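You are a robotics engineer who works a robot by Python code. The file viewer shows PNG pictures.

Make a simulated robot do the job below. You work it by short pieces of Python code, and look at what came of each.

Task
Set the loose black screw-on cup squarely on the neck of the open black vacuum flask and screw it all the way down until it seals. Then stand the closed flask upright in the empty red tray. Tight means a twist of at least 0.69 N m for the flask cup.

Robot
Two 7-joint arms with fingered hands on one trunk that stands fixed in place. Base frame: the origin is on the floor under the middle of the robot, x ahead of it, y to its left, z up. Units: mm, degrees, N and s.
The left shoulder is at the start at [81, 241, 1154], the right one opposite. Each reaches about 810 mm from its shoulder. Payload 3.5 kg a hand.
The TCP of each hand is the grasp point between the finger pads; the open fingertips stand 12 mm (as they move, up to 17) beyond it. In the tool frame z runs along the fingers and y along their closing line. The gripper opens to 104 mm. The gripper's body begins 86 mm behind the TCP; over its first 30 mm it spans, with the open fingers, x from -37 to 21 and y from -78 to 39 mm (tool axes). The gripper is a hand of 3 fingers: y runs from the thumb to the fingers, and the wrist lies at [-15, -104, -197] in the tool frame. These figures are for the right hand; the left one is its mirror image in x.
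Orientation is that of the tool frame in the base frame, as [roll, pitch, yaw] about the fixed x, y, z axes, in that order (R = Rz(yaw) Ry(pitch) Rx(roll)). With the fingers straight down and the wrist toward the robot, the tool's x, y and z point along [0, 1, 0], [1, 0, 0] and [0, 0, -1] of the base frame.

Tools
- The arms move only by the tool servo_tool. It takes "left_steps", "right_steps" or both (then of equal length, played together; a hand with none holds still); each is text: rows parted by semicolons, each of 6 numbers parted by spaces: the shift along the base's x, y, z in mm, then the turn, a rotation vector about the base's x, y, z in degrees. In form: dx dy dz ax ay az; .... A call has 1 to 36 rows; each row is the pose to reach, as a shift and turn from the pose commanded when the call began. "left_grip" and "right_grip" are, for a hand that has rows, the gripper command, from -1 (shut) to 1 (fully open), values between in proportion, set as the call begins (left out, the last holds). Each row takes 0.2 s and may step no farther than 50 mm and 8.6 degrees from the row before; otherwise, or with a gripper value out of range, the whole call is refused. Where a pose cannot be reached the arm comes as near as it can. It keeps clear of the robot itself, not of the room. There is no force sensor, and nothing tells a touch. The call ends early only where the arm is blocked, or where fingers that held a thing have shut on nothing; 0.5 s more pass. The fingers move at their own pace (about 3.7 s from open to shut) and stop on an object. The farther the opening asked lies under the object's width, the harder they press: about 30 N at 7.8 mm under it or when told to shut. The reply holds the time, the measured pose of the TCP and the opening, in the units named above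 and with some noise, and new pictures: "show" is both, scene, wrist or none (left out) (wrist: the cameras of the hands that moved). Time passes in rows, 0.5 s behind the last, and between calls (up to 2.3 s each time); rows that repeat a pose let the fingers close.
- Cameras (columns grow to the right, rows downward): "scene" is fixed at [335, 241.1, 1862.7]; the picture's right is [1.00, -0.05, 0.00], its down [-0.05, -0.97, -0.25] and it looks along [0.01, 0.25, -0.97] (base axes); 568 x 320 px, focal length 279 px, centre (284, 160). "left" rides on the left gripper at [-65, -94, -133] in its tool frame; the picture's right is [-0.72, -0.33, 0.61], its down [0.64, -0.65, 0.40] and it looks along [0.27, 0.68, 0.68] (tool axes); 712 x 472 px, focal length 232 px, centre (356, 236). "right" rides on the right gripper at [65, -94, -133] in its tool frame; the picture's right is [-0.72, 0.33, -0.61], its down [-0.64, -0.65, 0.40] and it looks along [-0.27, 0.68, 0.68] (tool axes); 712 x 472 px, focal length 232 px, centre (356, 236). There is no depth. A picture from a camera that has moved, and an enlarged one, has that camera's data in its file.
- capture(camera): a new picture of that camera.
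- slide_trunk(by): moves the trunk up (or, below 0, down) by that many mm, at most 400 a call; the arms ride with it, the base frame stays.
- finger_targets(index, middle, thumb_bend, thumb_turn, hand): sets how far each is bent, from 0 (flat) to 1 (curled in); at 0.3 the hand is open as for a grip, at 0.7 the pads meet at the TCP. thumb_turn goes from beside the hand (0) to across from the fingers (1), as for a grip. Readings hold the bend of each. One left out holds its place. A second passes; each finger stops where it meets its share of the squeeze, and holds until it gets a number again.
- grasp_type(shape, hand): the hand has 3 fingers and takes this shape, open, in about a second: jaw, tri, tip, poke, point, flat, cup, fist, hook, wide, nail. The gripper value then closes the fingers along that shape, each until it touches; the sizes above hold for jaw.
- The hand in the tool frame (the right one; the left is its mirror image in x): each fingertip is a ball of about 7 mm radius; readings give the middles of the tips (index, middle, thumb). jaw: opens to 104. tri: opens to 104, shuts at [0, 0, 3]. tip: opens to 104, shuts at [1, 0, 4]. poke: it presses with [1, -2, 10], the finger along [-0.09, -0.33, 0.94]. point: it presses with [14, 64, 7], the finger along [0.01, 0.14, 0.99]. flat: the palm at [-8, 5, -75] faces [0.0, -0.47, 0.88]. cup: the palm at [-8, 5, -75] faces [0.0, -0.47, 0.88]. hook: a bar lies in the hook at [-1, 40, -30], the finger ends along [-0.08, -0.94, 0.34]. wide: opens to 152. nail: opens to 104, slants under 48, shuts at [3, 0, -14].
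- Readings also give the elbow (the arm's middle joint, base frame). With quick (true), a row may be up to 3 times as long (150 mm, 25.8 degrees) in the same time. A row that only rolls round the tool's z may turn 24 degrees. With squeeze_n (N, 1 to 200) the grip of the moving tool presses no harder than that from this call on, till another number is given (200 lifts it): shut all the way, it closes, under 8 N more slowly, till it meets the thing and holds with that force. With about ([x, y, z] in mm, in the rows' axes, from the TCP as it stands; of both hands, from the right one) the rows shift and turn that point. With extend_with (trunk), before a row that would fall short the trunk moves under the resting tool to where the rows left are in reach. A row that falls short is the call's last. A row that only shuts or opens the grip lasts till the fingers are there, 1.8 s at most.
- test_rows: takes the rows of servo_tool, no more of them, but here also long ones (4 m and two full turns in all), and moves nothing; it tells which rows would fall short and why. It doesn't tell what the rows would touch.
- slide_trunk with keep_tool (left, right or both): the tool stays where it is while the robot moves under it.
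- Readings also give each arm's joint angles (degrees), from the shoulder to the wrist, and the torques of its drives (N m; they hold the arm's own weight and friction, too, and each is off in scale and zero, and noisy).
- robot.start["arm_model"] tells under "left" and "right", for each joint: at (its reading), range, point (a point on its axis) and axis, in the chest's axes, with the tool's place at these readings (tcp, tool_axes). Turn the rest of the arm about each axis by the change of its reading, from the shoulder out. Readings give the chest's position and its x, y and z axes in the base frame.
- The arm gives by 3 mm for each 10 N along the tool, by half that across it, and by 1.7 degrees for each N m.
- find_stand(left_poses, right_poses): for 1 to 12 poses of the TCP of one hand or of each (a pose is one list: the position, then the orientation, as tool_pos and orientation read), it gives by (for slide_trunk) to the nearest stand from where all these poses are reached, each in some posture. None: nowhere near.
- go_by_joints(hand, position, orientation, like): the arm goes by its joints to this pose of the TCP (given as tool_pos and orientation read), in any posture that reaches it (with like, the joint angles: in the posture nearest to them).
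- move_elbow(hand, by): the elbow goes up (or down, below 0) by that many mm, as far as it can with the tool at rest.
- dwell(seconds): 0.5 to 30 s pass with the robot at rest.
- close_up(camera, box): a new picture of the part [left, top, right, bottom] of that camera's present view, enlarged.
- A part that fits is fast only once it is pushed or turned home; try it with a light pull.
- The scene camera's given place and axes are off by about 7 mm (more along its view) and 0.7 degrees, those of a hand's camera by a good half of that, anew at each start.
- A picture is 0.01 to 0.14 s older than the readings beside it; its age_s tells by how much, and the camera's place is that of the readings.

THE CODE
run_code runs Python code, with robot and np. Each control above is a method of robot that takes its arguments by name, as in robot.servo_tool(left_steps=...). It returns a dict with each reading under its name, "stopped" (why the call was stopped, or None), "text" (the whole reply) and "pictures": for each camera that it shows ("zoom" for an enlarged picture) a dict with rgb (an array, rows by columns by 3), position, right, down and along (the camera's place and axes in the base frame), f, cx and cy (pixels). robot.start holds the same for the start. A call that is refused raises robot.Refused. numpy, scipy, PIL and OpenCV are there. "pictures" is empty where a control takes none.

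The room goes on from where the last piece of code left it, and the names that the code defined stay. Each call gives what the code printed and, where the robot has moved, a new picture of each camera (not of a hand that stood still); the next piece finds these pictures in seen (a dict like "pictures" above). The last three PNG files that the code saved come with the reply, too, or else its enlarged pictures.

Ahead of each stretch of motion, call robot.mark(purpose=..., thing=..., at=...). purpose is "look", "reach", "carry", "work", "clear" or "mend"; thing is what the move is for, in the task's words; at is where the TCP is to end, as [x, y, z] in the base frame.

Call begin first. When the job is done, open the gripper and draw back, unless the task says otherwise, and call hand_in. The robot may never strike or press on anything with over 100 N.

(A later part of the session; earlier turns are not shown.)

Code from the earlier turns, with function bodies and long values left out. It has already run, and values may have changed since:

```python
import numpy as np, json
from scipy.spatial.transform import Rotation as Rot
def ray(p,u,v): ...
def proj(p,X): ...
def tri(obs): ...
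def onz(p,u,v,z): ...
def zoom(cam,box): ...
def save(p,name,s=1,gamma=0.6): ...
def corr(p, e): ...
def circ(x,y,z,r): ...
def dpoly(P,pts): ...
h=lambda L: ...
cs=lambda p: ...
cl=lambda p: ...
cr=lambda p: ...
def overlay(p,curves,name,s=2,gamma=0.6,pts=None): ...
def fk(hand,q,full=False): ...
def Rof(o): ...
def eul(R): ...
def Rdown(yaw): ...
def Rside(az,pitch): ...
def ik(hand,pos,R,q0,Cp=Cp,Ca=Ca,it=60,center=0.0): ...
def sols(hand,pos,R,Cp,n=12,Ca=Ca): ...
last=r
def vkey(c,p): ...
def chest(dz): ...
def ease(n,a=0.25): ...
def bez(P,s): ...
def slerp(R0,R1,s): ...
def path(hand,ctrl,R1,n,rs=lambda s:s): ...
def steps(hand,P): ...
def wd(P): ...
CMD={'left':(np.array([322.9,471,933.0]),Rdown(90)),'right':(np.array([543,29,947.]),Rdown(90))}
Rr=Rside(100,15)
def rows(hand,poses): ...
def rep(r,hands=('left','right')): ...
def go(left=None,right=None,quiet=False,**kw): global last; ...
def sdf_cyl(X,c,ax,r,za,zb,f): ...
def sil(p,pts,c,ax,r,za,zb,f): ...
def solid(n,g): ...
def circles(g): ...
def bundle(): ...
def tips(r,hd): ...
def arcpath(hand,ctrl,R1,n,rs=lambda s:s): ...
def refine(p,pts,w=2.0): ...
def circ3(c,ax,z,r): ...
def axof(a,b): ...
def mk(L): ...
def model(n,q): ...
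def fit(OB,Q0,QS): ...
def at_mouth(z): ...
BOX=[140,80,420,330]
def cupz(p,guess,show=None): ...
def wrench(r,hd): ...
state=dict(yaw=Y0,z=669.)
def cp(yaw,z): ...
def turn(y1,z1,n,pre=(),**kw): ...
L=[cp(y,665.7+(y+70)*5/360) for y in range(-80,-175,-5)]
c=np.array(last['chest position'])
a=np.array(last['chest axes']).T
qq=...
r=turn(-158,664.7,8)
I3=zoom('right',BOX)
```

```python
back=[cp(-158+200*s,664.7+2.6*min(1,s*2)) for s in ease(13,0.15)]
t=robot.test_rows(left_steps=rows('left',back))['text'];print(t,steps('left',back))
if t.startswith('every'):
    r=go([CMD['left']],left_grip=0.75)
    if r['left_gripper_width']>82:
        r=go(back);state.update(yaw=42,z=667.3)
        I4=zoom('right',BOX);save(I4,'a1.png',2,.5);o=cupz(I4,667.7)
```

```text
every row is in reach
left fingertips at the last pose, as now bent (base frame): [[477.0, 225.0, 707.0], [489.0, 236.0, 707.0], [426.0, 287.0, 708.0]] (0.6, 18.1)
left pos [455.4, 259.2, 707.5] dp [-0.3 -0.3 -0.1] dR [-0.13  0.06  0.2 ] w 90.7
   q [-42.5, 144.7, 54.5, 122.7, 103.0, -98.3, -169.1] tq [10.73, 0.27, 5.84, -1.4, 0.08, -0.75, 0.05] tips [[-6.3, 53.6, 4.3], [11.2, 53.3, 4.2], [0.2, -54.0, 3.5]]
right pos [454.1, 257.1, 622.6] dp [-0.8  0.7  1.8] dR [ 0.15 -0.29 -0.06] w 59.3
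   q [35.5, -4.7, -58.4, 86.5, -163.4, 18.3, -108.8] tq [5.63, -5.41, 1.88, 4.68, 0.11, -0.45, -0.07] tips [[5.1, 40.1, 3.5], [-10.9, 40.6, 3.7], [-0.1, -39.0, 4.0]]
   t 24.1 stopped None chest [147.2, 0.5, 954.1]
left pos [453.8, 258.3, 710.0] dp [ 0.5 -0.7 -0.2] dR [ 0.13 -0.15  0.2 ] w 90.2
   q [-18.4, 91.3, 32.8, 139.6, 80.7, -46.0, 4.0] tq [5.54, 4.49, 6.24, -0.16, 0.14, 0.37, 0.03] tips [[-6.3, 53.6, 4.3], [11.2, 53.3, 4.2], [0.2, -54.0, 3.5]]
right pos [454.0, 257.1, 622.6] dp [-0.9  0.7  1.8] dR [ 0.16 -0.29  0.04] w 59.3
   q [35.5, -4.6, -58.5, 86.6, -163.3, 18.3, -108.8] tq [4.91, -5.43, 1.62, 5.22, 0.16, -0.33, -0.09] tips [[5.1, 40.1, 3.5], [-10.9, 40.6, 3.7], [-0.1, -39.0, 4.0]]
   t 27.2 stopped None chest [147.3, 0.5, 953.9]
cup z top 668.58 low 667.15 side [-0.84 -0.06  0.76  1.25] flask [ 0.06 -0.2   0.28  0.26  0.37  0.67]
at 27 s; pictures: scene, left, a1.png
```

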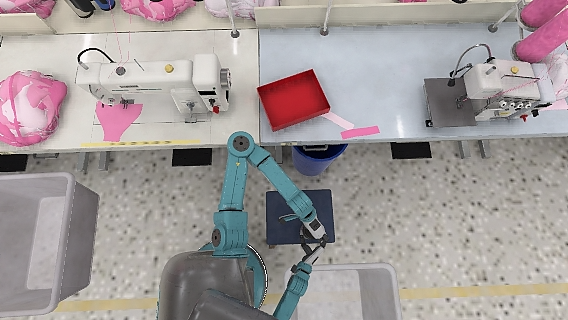

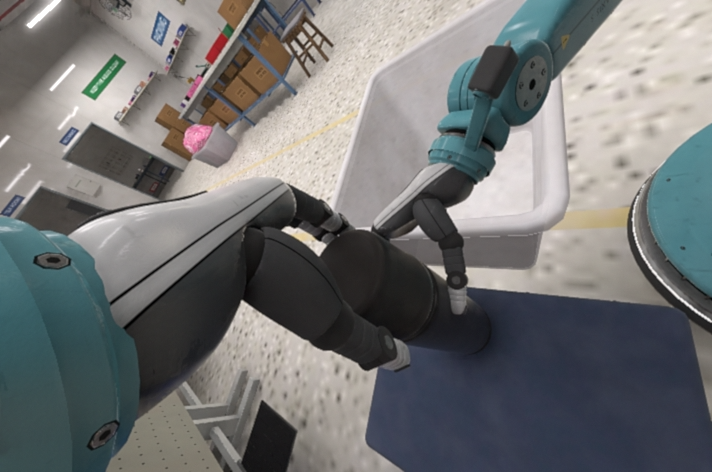

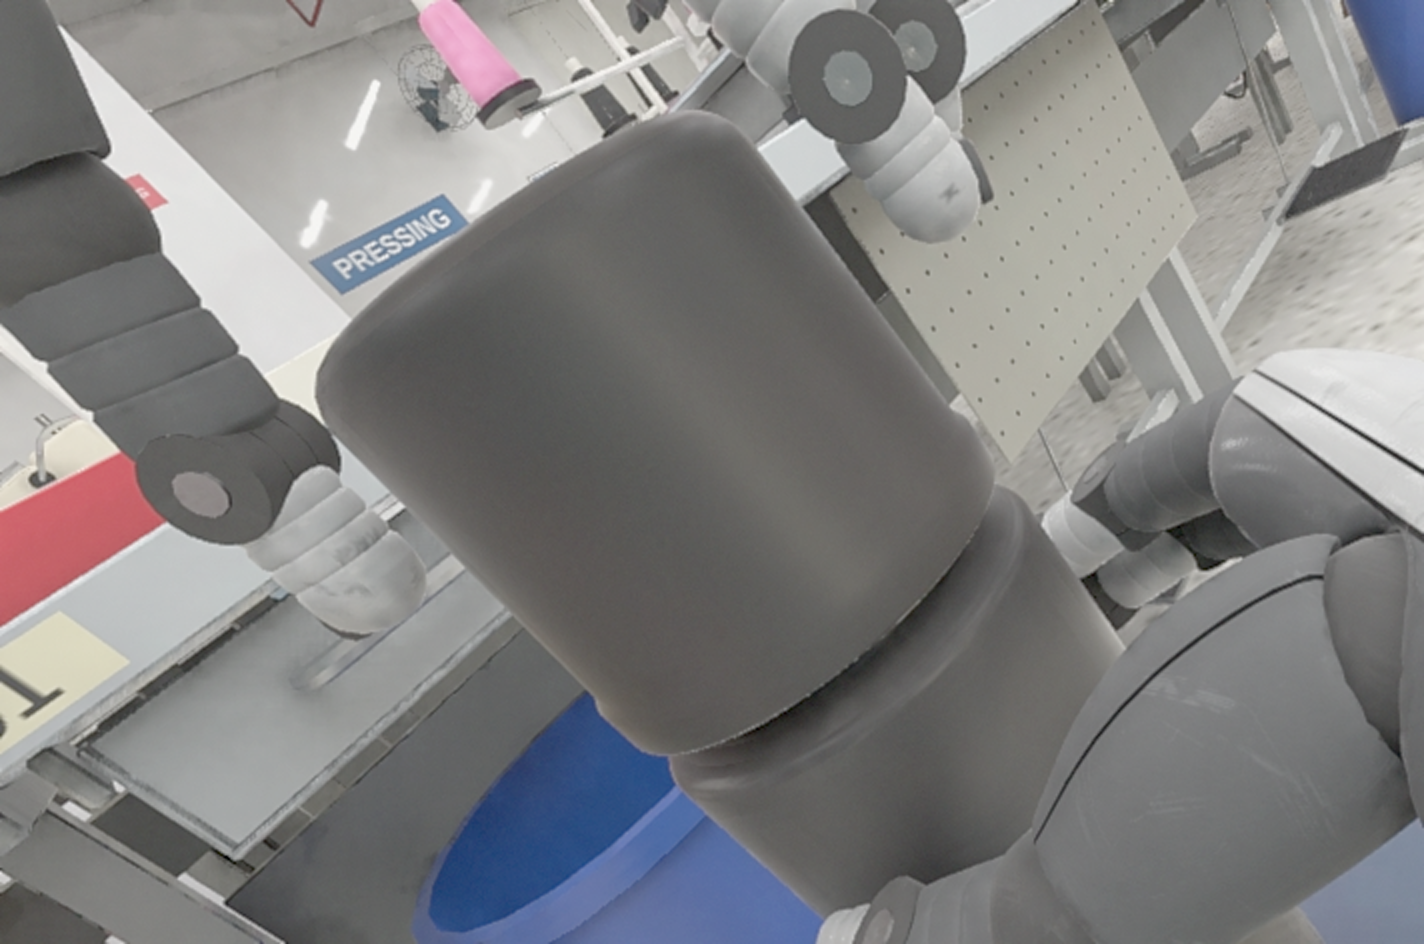

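```python
r=go([CMD['left']],left_grip=-1)
def twist(r):
    lag=np.degrees(Rot.from_matrix(Rof(r['left_orientation'])@CMD['left'][1].T).as_rotvec())[2]
    rl=np.degrees(Rot.from_matrix(Rof(r['right_orientation'])@CMD['right'][1].T).as_rotvec())[2]
    return round((lag-0.2)/1.7,2),round(-(r['left_joint torques'][6]-0.07)/0.8,2),round(-rl/1.7,2)
for y,n in [(-28,7),(-58,4),(-88,4),(-113,3),(-136,3),(-158,3)]:
    r=turn(y,666.3+(y-42)*5.5/360,n)
    tw=twist(r);print('=== yaw',y,'total',242-y,'twist',tw)
    if max(tw[:2])>0.5 or r['stopped']:break
I5=zoom('right',BOX);save(I5,'a1.png',2,.5);o=cupz(I5,r['left_tool_pos'][2]-42.5)
```

```text
left pos [453.8, 258.7, 710.1] dp [ 0.5 -0.3 -0.1] dR [ 0.14 -0.01  0.  ] w 61.2
   q [-18.4, 91.3, 32.9, 139.5, 80.8, -46.2, 3.8] tq [5.64, 5.02, 6.4, 0.06, 0.27, 0.62, 0.09] tips [[-6.3, 40.5, 3.8], [11.7, 41.3, 2.7], [0.4, -39.2, 3.1]]
right pos [454.1, 256.8, 622.5] dp [-0.8  0.4  1.7] dR [ 0.15 -0.29 -0.06] w 59.9
   q [35.4, -4.6, -58.4, 86.6, -163.4, 18.4, -108.7] tq [5.55, -6.21, 1.79, 4.46, 0.09, -0.42, -0.15] tips [[5.3, 40.4, 4.3], [-10.9, 40.6, 3.7], [-0.1, -39.0, 4.0]]
   t 29.0 stopped None chest [147.3, 0.5, 953.9]
left pos [453.5, 259.7, 709.2] dp [-0.1 -0.6  1.1] dR [-0.01 -0.22 -0.3 ] w 58.9
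   q [-35.5, 115.7, 45.5, 113.3, 135.3, -65.0, -91.1] tq [7.48, 2.87, 5.87, -0.5, 0.72, -0.64, 0.1] tips [[-6.3, 40.5, 3.8], [10.5, 41.8, 4.1], [1.0, -38.8, 2.7]]
right pos [454.8, 256.3, 623.7] dp [-0.1 -0.1  2.9] dR [ 0.15 -0.29 -0.06] w 59.9
   q [35.2, -4.7, -58.2, 87.2, -163.7, 18.8, -108.9] tq [6.43, -5.91, 2.44, 4.25, -0.01, -0.54, -0.07] tips [[5.3, 40.4, 4.3], [-10.9, 40.6, 3.7], [-0.1, -39.0, 4.0]]
   t 30.8 stopped None chest [148.2, -0.3, 951.3]
=== yaw -28 total 270 twist (-0.29, -0.04, 0.03)
left pos [455.5, 259.5, 708.9] dp [ 1.3 -1.1  1.2] dR [-0.25 -0.16 -0.2 ] w 58.5
   q [-40.6, 126.4, 49.7, 106.9, 136.1, -78.5, -113.3] tq [8.73, 2.04, 5.87, -0.57, 0.62, -0.57, 0.09] tips [[-6.3, 40.5, 3.8], [10.5, 41.8, 4.1], [1.0, -38.8, 2.7]]
right pos [455.0, 256.3, 623.6] dp [ 0.1 -0.1  2.8] dR [ 0.15 -0.29 -0.06] w 59.9
   q [35.2, -4.7, -58.2, 87.1, -163.6, 18.9, -108.9] tq [6.57, -5.36, 2.24, 4.74, 0.08, -0.56, -0.15] tips [[5.3, 40.4, 4.3], [-10.9, 40.6, 3.7], [-0.1, -39.0, 4.0]]
   t 31.9 stopped None chest [148.1, -0.3, 951.3]
=== yaw -58 total 300 twist (-0.24, -0.02, 0.03)
left pos [454.1, 257.8, 708.5] dp [-0.7 -2.8  1.3] dR [-0.19 -0.31 -0.2 ] w 58.5
   q [-42.8, 135.3, 52.0, 105.9, 130.4, -88.8, -131.7] tq [9.39, 0.06, 4.96, -0.3, 0.33, -0.94, 0.04] tips [[-6.3, 40.5, 3.8], [10.5, 41.8, 4.1], [-0.2, -39.2, 2.7]]
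right pos [454.7, 256.8, 623.7] dp [-0.2  0.4  2.9] dR [ 0.15 -0.29 -0.06] w 59.9
   q [35.2, -4.8, -58.2, 87.0, -163.7, 18.8, -108.9] tq [5.65, -5.15, 2.77, 4.68, -0.07, -0.62, -0.09] tips [[5.3, 40.4, 4.3], [-10.9, 40.6, 3.7], [-0.1, -39.0, 4.0]]
   t 33.1 stopped None chest [148.0, -0.4, 951.3]
=== yaw -88 total 330 twist (-0.23, 0.04, 0.03)
left pos [454.0, 257.9, 708.5] dp [-1.3 -2.4  1.7] dR [-0.22 -0.02  1.  ] w 58.4
   q [-43.0, 140.5, 53.1, 109.1, 123.1, -94.0, -145.1] tq [9.92, -0.05, 3.73, -1.21, -0.41, -1.33, -0.24] tips [[-4.2, 40.7, 4.3], [11.6, 38.7, 3.6], [-5.5, -39.7, 2.8]]
right pos [454.1, 257.7, 622.0] dp [-0.8  1.3  1.2] dR [ 0.06 -0.36 -0.85] w 59.3
   q [34.1, -5.6, -57.4, 86.9, -165.1, 18.9, -109.0] tq [5.2, -4.32, 3.12, 4.65, -0.07, -0.28, -0.18] tips [[5.6, 40.1, 3.8], [-10.9, 40.6, 3.7], [0.7, -39.9, 2.8]]
   t 34.2 stopped None chest [147.9, -0.3, 951.3]
=== yaw -113 total 355 twist (0.47, 0.39, 0.5)
left pos [454.3, 257.3, 708.2] dp [-1.3 -2.6  1.7] dR [0.14 0.14 2.3 ] w 58.4
   q [-42.4, 143.9, 53.5, 114.3, 115.0, -96.6, -156.8] tq [9.26, 1.48, 5.14, -0.73, -0.43, -0.75, -0.94] tips [[-4.2, 40.7, 4.3], [11.9, 39.7, 3.7], [-5.5, -39.7, 2.8]]
right pos [455.5, 256.7, 622.4] dp [0.6 0.3 1.6] dR [ 0.4   0.04 -2.  ] w 57.1
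   q [32.6, -6.3, -56.2, 87.2, -166.4, 19.0, -109.2] tq [5.16, -5.83, 1.69, 5.14, -4.34, -0.33, -0.24] tips [[5.6, 40.1, 3.8], [-10.6, 40.6, 3.1], [0.7, -39.9, 2.8]]
   t 35.4 stopped None chest [147.9, -0.2, 951.3]
=== yaw -136 total 378 twist (1.24, 1.26, 1.17)
cup z top 666.91 low 666.64 side [-2.59 -1.67  1.24  1.3 ] flask [-0.81  1.51 -1.93 -1.81  2.    1.09]
at 35 s; pictures: scene, left, a1.png
```

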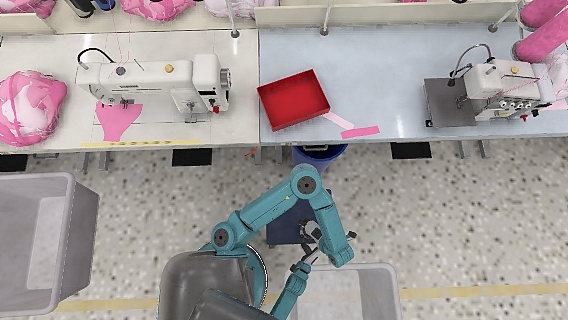

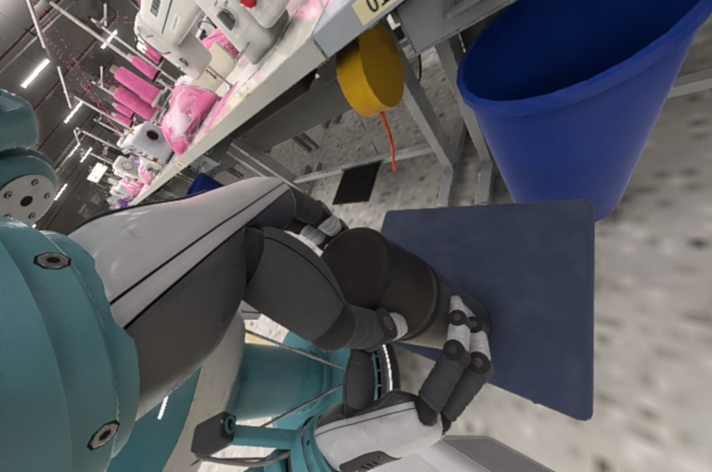

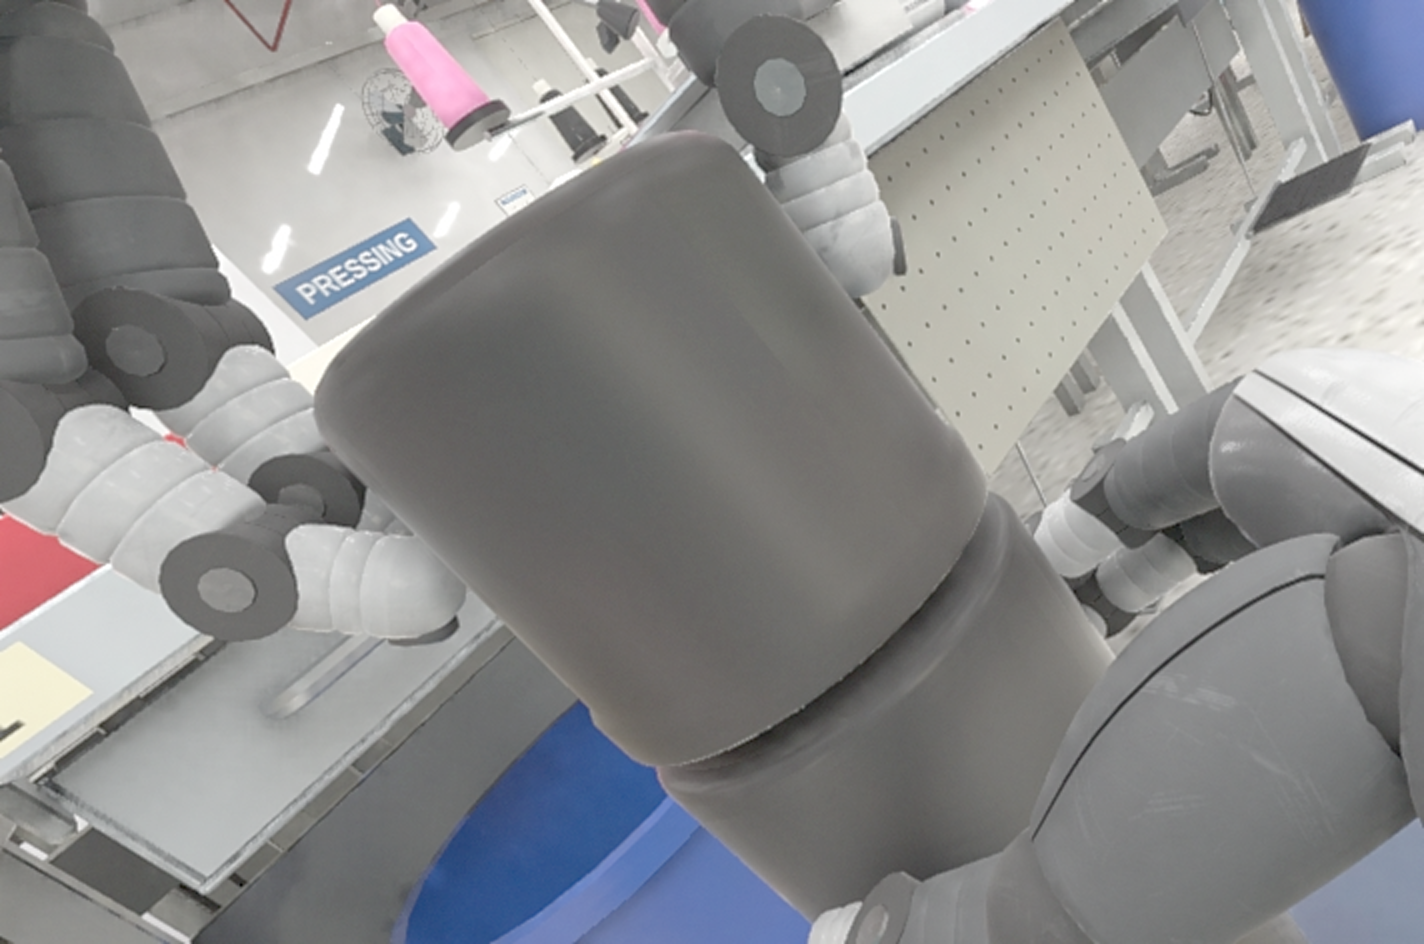

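```python
for dz in (150,205,260):
    z=951.5+dz;pt=np.radians(24.28+(9.74-24.28)*dz/206.3);c,a=np.array([361*np.sin(pt),0,z]),Rot.from_rotvec([0,pt,0]).as_matrix()
    for xy in ([395,801],[385,785]):
        for yaw in (90,110,130):
            o=[]
            for zz in (1070,1000):
                qq,e,el=ik('left',xy+[zz],Rdown(yaw),[-15,100,70,60,95,-90,20],c,a,center=0.1);o.append((np.round(qq).tolist(),round(e,1)))
            print(dz,xy,yaw,o,np.round(el))
```

```text
150 [395, 801] 90 [([-26.0, 110.0, 28.0, 17.0, 144.0, -80.0, -68.0], 89.3), ([-54.0, 111.0, 31.0, 2.0, 164.0, -83.0, -75.0], 62.4)] [ 225.  518. 1119.]
150 [395, 801] 110 [([-20.0, 111.0, 27.0, 17.0, 129.0, -75.0, -43.0], 26.0), ([-28.0, 101.0, 53.0, 24.0, 107.0, -72.0, -39.0], 0.0)] [ 171.  532. 1144.]
150 [395, 801] 130 [([-13.0, 102.0, 53.0, 36.0, 81.0, -77.0, -9.0], 0.0), ([-10.0, 91.0, 49.0, 49.0, 75.0, -72.0, -4.0], 0.0)] [ 133.  542. 1113.]
150 [385, 785] 90 [([-13.0, 109.0, 21.0, 22.0, 137.0, -80.0, -63.0], 60.3), ([-40.0, 109.0, 27.0, 8.0, 155.0, -82.0, -71.0], 28.6)] [ 208.  522. 1141.]
150 [385, 785] 110 [([-16.0, 103.0, 57.0, 27.0, 92.0, -82.0, -35.0], 0.0), ([-10.0, 91.0, 52.0, 43.0, 87.0, -77.0, -29.0], 0.0)] [ 132.  542. 1114.]
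150 [385, 785] 130 [([-5.0, 95.0, 55.0, 49.0, 70.0, -83.0, -3.0], 0.0), ([-8.0, 85.0, 56.0, 59.0, 66.0, -79.0, -1.0], 0.0)] [ 118.  543. 1087.]
205 [395, 801] 90 [([-37.0, 109.0, 23.0, 21.0, 155.0, -73.0, -70.0], 87.1), ([-66.0, 110.0, 34.0, 9.0, 164.0, -74.0, -78.0], 68.4)] [ 200.  519. 1158.]
205 [395, 801] 110 [([-32.0, 108.0, 26.0, 20.0, 136.0, -68.0, -43.0], 18.5), ([-48.0, 103.0, 48.0, 23.0, 127.0, -63.0, -43.0], 0.0)] [ 165.  530. 1182.]
205 [395, 801] 130 [([-20.0, 99.0, 43.0, 41.0, 88.0, -67.0, -5.0], 0.0), ([-17.0, 93.0, 33.0, 48.0, 88.0, -59.0, -1.0], 0.0)] [ 116.  541. 1168.]
205 [385, 785] 90 [([-54.0, 112.0, 33.0, 2.0, 160.0, -84.0, -72.0], 50.4), ([-52.0, 106.0, 30.0, 17.0, 157.0, -72.0, -71.0], 29.2)] [ 176.  527. 1176.]
205 [385, 785] 110 [([-22.0, 99.0, 48.0, 34.0, 101.0, -73.0, -32.0], 0.0), ([-17.0, 92.0, 36.0, 42.0, 102.0, -64.0, -30.0], 0.0)] [ 114.  542. 1166.]
205 [385, 785] 130 [([-11.0, 92.0, 47.0, 53.0, 74.0, -74.0, 1.0], 0.0), ([-11.0, 84.0, 42.0, 58.0, 72.0, -68.0, 3.0], 0.0)] [  97.  543. 1134.]
260 [395, 801] 90 [([-66.0, 112.0, 35.0, 10.0, 164.0, -73.0, -76.0], 71.0), ([-66.0, 106.0, 33.0, 19.0, 164.0, -63.0, -70.0], 36.6)] [ 157.  527. 1217.]
260 [395, 801] 110 [([-66.0, 113.0, 41.0, 3.0, 155.0, -68.0, -51.0], 39.5), ([-66.0, 108.0, 26.0, 19.0, 164.0, -54.0, -50.0], 5.8)] [ 166.  523. 1218.]
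260 [395, 801] 130 [([-33.0, 102.0, 31.0, 40.0, 105.0, -55.0, -4.0], 0.0), ([-41.0, 101.0, 23.0, 42.0, 117.0, -43.0, -6.0], 0.0)] [ 125.  535. 1236.]
260 [385, 785] 90 [([-66.0, 111.0, 33.0, 8.0, 164.0, -75.0, -73.0], 45.7), ([-66.0, 105.0, 33.0, 19.0, 164.0, -65.0, -70.0], 19.3)] [ 156.  527. 1216.]
260 [385, 785] 110 [([-37.0, 100.0, 38.0, 34.0, 118.0, -62.0, -34.0], 0.0), ([-46.0, 99.0, 31.0, 36.0, 133.0, -51.0, -39.0], 0.0)] [ 121.  536. 1227.]
260 [385, 785] 130 [([-17.0, 93.0, 32.0, 52.0, 85.0, -61.0, 3.0], 0.0), ([-16.0, 91.0, 17.0, 54.0, 91.0, -50.0, 5.0], 0.0)] [  88.  542. 1212.]
at 35 s; pictures: none, as the robot has not moved
```

```python
PR=path('right',[CMD['right'][0]-Rr[:,2]*80,CMD['right'][0]-Rr[:,2]*160+[0,0,15]],Rr,8)
t=robot.test_rows(right_steps=rows('right',PR))['text'];print(t,steps('right',PR))
robot.mark(purpose='clear',thing='vacuum flask (right hand lets go)',at=np.round(PR[-1][0]).tolist())
r=go(right=[CMD['right']],right_grip=1)
rS=r
if t.startswith('every') and r['right_gripper_width']>95: r=go(right=PR)
J1=zoom('right',[120,180,450,440]);save(J1,'a1.png',2,.5)
```

```text
every row is in reach
right fingertips at the last pose, as now bent (base frame): [[520.0, 116.0, 681.0], [521.0, 111.0, 665.0], [442.0, 100.0, 677.0]] (27.9, 0.0)
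left pos [456.6, 257.4, 708.8] dp [ 1.  -2.5  2.3] dR [-0.22 -0.21  0.  ] w 57.5
   q [-42.2, 143.9, 53.6, 115.3, 113.6, -96.5, -158.0] tq [9.59, -0.34, 4.26, -0.74, 0.29, -0.67, 0.07] tips [[-6.2, 39.2, 4.3], [11.3, 39.6, 4.2], [1.0, -40.9, 3.0]]
right pos [454.1, 255.7, 621.6] dp [-0.8 -0.7  0.8] dR [ 0.14 -0.21  0.03] w 101.0
   q [35.4, -4.7, -58.3, 87.0, -163.4, 18.8, -108.9] tq [5.99, -5.64, 1.57, 5.12, 0.16, -0.67, -0.05] tips [[5.7, 57.8, 3.3], [-11.0, 59.1, 3.9], [-0.4, -60.4, 0.5]]
   t 37.0 stopped None chest [148.0, -0.4, 951.3]
left pos [456.6, 257.7, 708.8] dp [ 1.  -2.2  2.3] dR [-0.22 -0.21  0.1 ] w 57.0
   q [-43.3, 143.5, 54.5, 115.1, 113.1, -97.2, -157.7] tq [8.9, -0.26, 4.41, -0.31, 0.32, -0.78, 0.09] tips [[-5.7, 39.6, 4.5], [10.3, 38.3, 3.7], [-1.3, -40.6, 3.1]]
right pos [481.8, 101.6, 678.2] dp [ 0.1 -2.6  1. ] dR [ 0.12 -0.11  0.12] w 100.5
   q [38.9, 22.5, -52.2, 114.3, -144.6, 26.2, -108.4] tq [6.88, -0.68, 3.75, 4.28, 0.08, -0.65, -0.13] tips [[5.7, 57.8, 3.3], [-11.0, 59.1, 3.9], [-0.4, -60.4, 0.5]]
   t 39.1 stopped None chest [146.9, -0.0, 952.9]
at 39 s; pictures: scene, right, a1.png
```

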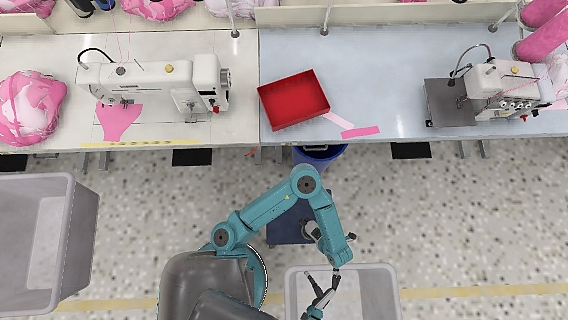

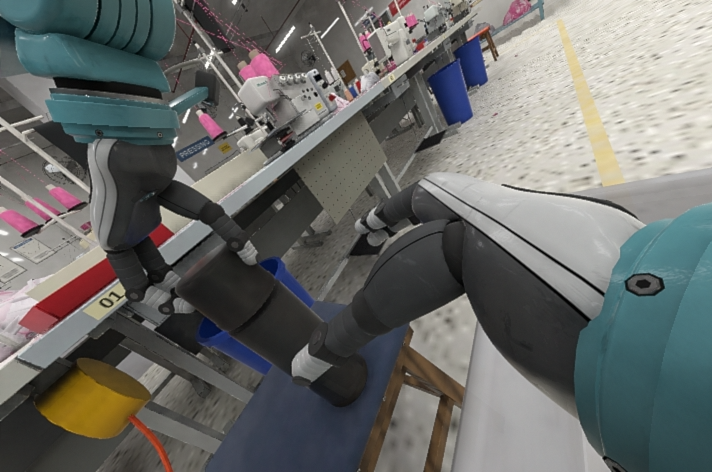

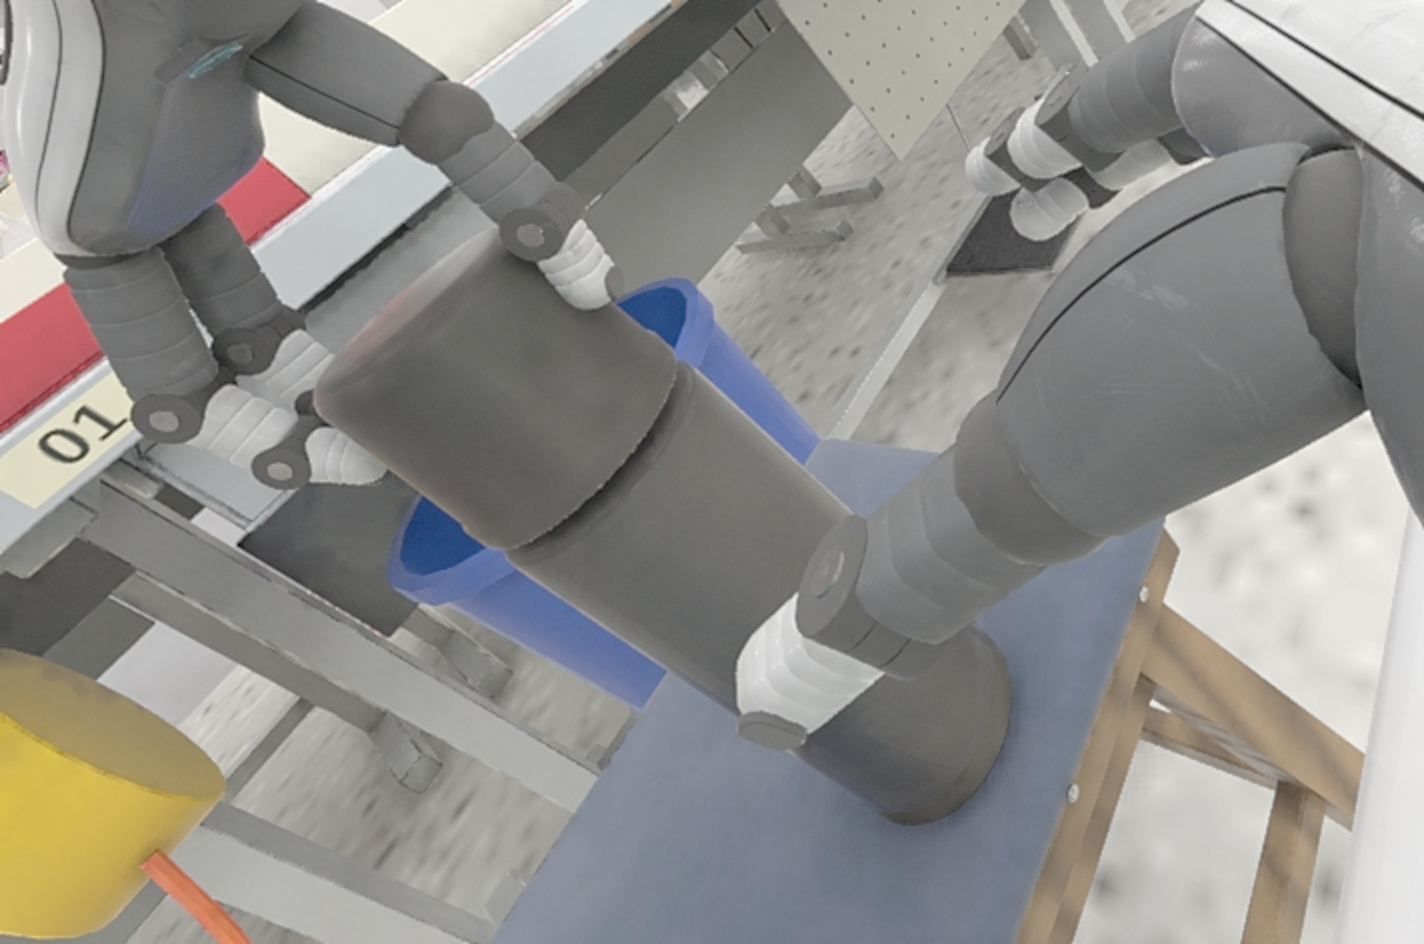

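```python
K0=zoom('left',[300,215,520,375])
p0=CMD['left'][0];n=21
sp=ease(n,0.15);sr=np.r_[0,0,ease(n-2,0.18)]
PL=[(bez([p0,p0+[0,0,70],[452,310,832]],a),Rdown(-136+126*b)) for a,b in zip(sp,sr)]
t=robot.test_rows(left_steps=rows('left',PL))['text'];print(t,steps('left',PL),[round(p[2]-p0[2]) for p,R in PL])
if t.startswith('every'):
    robot.mark(purpose='carry',thing='closed flask to the red tray',at=[392,796,1001])
    r=go(PL)
    K1=zoom('left',[300,215,520,375]);save(K0,'a1.png',1,.5);save(K1,'a2.png',1,.5)
    K2=robot.capture(camera='right')['pictures']['right'];save(K2,'a3.png',2,.6)
```

```text
every row is in reach
left fingertips at the last pose, as now bent (base frame): [[439.0, 271.0, 828.0], [456.0, 269.0, 828.0], [458.0, 349.0, 829.0]] (8.1, 8.1) [1, 5, 11, 19, 26, 34, 41, 49, 56, 63, 70, 77, 84, 90, 97, 104, 110, 117, 122, 125, 126]
left pos [451.6, 309.8, 832.9] dp [-0.4 -0.2  0.9] dR [0. 0. 0.] w 57.0
   q [-10.9, 103.2, 44.4, 112.3, 138.0, -80.5, -70.7] tq [8.21, 6.29, 7.99, -2.06, 0.96, -0.04, 0.09] tips [[-5.7, 39.6, 4.5], [11.1, 40.0, 4.4], [1.7, -40.4, 2.8]]
right pos [482.0, 102.0, 677.9] dp [ 0.3 -2.2  0.7] dR [ 0.12 -0.11  0.12] w 100.5
   q [38.9, 22.4, -52.2, 114.2, -144.6, 26.1, -108.4] tq [5.91, -1.05, 3.78, 4.71, 0.13, -0.6, -0.1] tips [[5.7, 57.8, 3.3], [-11.0, 59.1, 3.9], [-0.4, -60.4, 0.5]]
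   t 43.7 stopped None chest [147.2, 0.2, 952.8]
at 44 s; pictures: scene, left, a1.png, a2.png, a3.png
```

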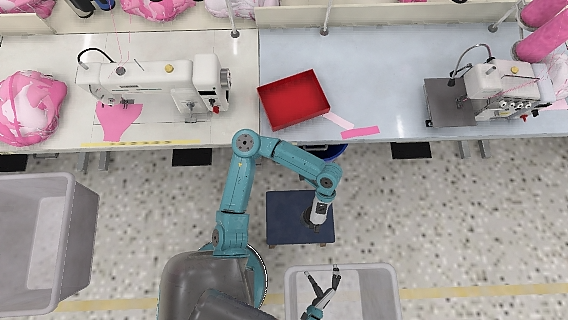

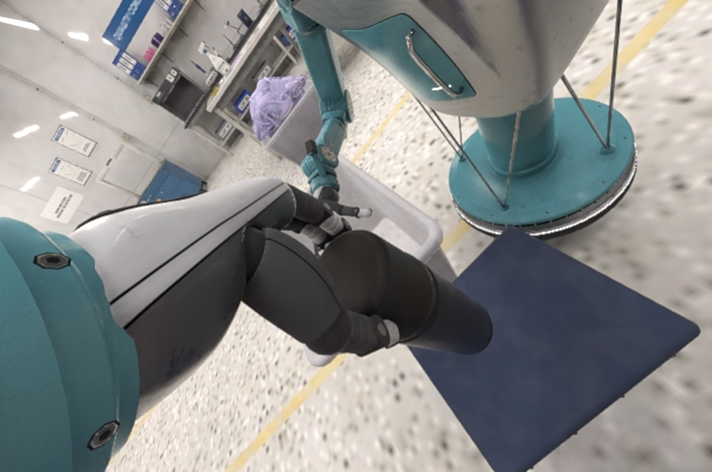

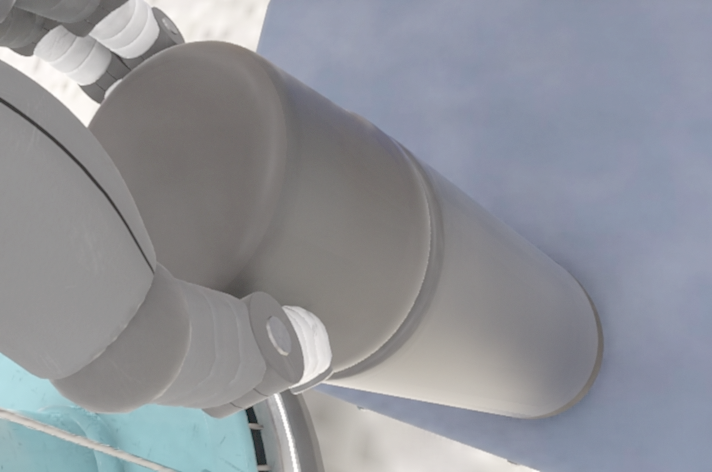

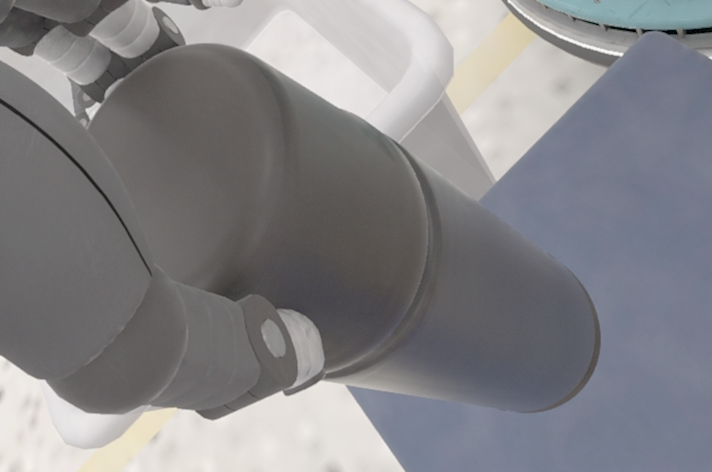

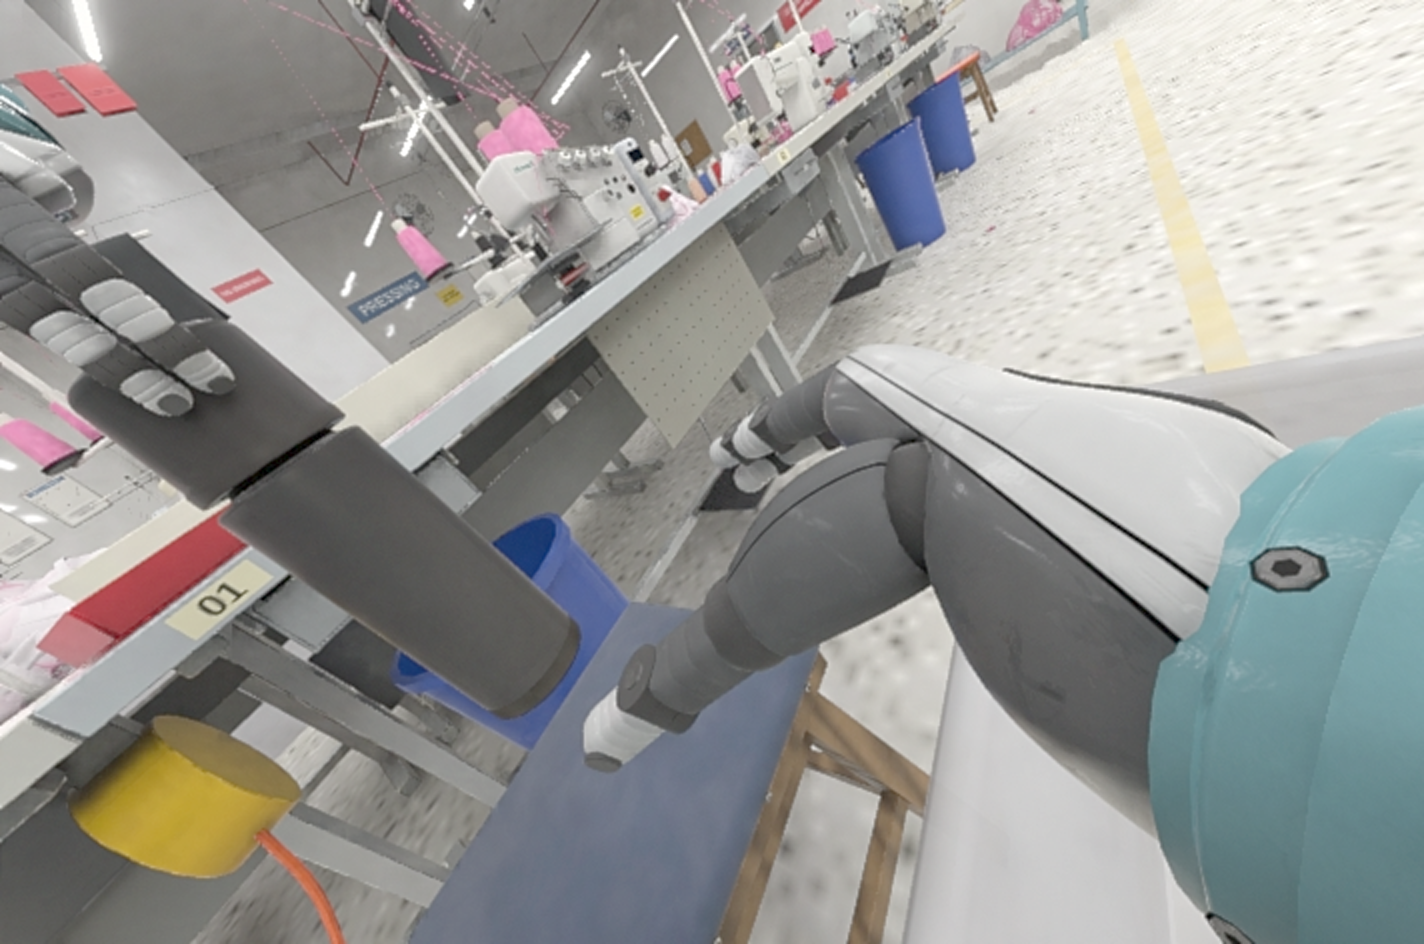

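```python
r=robot.slide_trunk(by=215);last=r
CMD['left']=(np.array(r['left_tool_pos']),CMD['left'][1]);CMD['right']=(np.array(r['right_tool_pos']),Rof(r['right_orientation']))
rep(r)
p0=CMD['left'][0];n=23
sp=ease(n,0.25);sr=np.r_[ease(n-1,0.16),1]
PL=[(bez([p0,[460,450,1070],[420,690,1085],[392,796,1085],[392,796,1045]],a**1.25),Rdown(-10+148*b)) for a,b in zip(sp,sr)]
t=robot.test_rows(left_steps=rows('left',PL+[([392,796,996],Rdown(138))]))['text'];print(t,steps('left',PL),wd(PL))
print([np.round(p-[0,0,240]).tolist() for p,R in PL])
```

```text
left pos [453.0, 310.6, 1047.7] dp [0. 0. 0.] dR [-0.09 -0.49 -0.1 ] w 57.0
   q [-37.8, 120.9, 44.4, 90.8, 147.7, -77.1, -84.9] tq [11.48, 4.06, 8.0, -2.4, 0.97, -0.21, 0.17] tips [[-5.7, 39.6, 4.5], [11.1, 40.0, 4.4], [1.7, -40.4, 2.8]]
right pos [482.9, 103.5, 891.1] dp [0. 0. 0.] dR [0. 0. 0.] w 100.5
   q [43.4, 22.8, -62.2, 95.4, -124.6, 15.1, -114.6] tq [9.32, -0.9, 5.64, 4.19, 0.05, -0.57, -0.07] tips [[5.7, 57.8, 3.3], [-11.0, 59.1, 3.9], [-0.4, -60.4, 0.5]]
   t 47.0 stopped None chest [57.1, 0.1, 1167.7]
every row is in reach
left fingertips at the last pose, as now bent (base frame): [[423.0, 821.0, 992.0], [410.0, 832.0, 992.0], [364.0, 766.0, 993.0]] (40.4, 8.0) [449, 446, 441, 435, 433, 434, 439, 447, 458, 471, 485, 500, 515, 529, 540, 549, 554, 556, 553, 550, 548, 547, 547]
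[[453.0, 311.0, 808.0], [453.0, 315.0, 808.0], [453.0, 323.0, 810.0], [454.0, 336.0, 811.0], [454.0, 355.0, 814.0], [453.0, 383.0, 818.0], [451.0, 417.0, 821.0], [448.0, 453.0, 825.0], [444.0, 491.0, 828.0], [439.0, 531.0, 831.0], [434.0, 570.0, 834.0], [428.0, 610.0, 835.0], [422.0, 647.0, 837.0], [416.0, 683.0, 837.0], [410.0, 714.0, 836.0], [404.0, 742.0, 834.0], [399.0, 764.0, 830.0], [396.0, 780.0, 824.0], [394.0, 790.0, 819.0], [393.0, 794.0, 813.0], [392.0, 796.0, 809.0], [392.0, 796.0, 806.0], [392.0, 796.0, 805.0]]
at 47 s; pictures: scene, right, left
```

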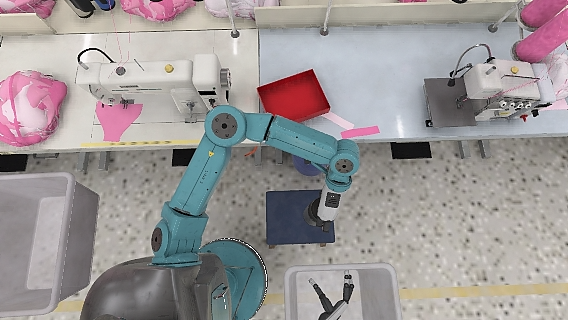

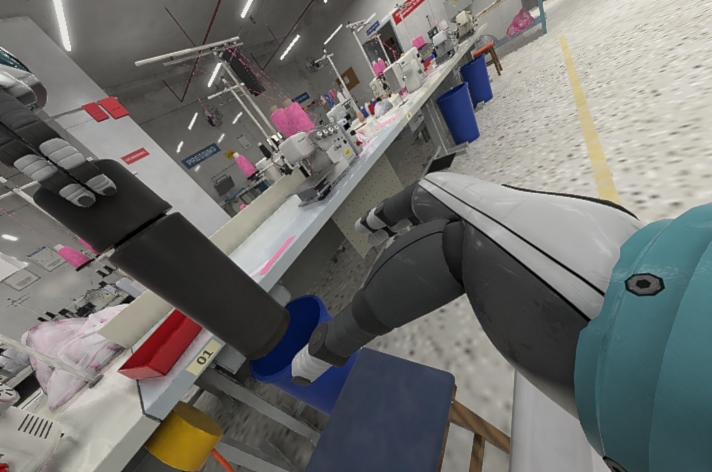

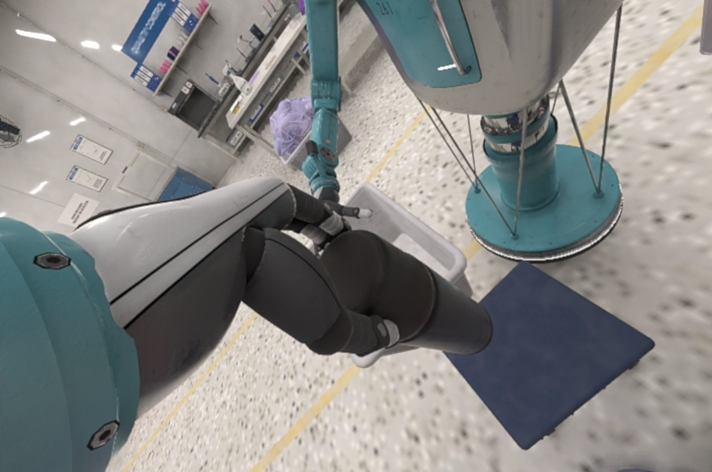

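```python
n=24
sp=ease(n,0.25);sr=np.r_[ease(n-2,0.16),1,1]
PL=[(bez([p0,[460,450,1070],[420,690,1090],[392,796,1095],[392,796,1085],[392,796,1018]],a**1.25),Rdown(-10+148*b)) for a,b in zip(sp,sr)]
t=robot.test_rows(left_steps=rows('left',PL+[([392,796,996],Rdown(138))]))['text'];print(t,steps('left',PL),wd(PL))
print([np.round(p-[0,0,240]).tolist() for p,R in PL])
ok=all(p[2]-240>828 for p,R in PL if 650<p[1]<755) and max(wd(PL))<570
if t.startswith('every') and ok:
    r=go(PL)
    M1=zoom('left',[380,230,620,440]);M2=zoom('right',[90,270,220,390]);save(M1,'a1.png',2,.6);save(M2,'a2.png',2,.7)
```

```text
every row is in reach
left fingertips at the last pose, as now bent (base frame): [[423.0, 821.0, 992.0], [410.0, 832.0, 992.0], [364.0, 766.0, 993.0]] (44.5, 8.0) [449, 446, 442, 437, 436, 440, 449, 462, 477, 495, 512, 529, 544, 555, 563, 566, 566, 562, 555, 550, 546, 544, 544, 543]
[[453.0, 311.0, 808.0], [453.0, 315.0, 808.0], [453.0, 324.0, 810.0], [454.0, 339.0, 812.0], [453.0, 362.0, 815.0], [452.0, 394.0, 819.0], [449.0, 433.0, 824.0], [445.0, 475.0, 828.0], [440.0, 519.0, 833.0], [435.0, 563.0, 837.0], [428.0, 606.0, 840.0], [422.0, 646.0, 842.0], [415.0, 682.0, 844.0], [409.0, 714.0, 844.0], [404.0, 741.0, 843.0], [400.0, 762.0, 840.0], [396.0, 778.0, 834.0], [394.0, 788.0, 826.0], [393.0, 793.0, 815.0], [392.0, 795.0, 804.0], [392.0, 796.0, 794.0], [392.0, 796.0, 785.0], [392.0, 796.0, 780.0], [392.0, 796.0, 778.0]]
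left pos [392.1, 795.1, 1017.1] dp [ 0.1 -0.9 -0.9] dR [0.07 0.07 0.1 ] w 57.2
   q [-7.1, 90.2, 28.2, 54.2, 75.2, -63.5, 12.9] tq [6.34, 15.4, 7.78, 0.17, 0.09, 0.85, 0.08] tips [[-5.7, 39.6, 4.5], [11.1, 40.0, 4.4], [-0.1, -39.6, 3.5]]
right pos [481.7, 103.6, 891.6] dp [-1.2  0.1  0.5] dR [ 0.02 -0.1   0.01] w 100.5
   q [43.3, 22.7, -61.9, 95.7, -124.9, 15.4, -114.4] tq [10.11, -0.36, 5.31, 4.08, 0.11, -0.63, -0.1] tips [[5.7, 57.8, 3.3], [-11.0, 59.1, 3.9], [-0.4, -60.4, 0.5]]
   t 52.5 stopped None chest [57.2, 0.1, 1166.6]
at 53 s; pictures: scene, left, a1.png, a2.png
```

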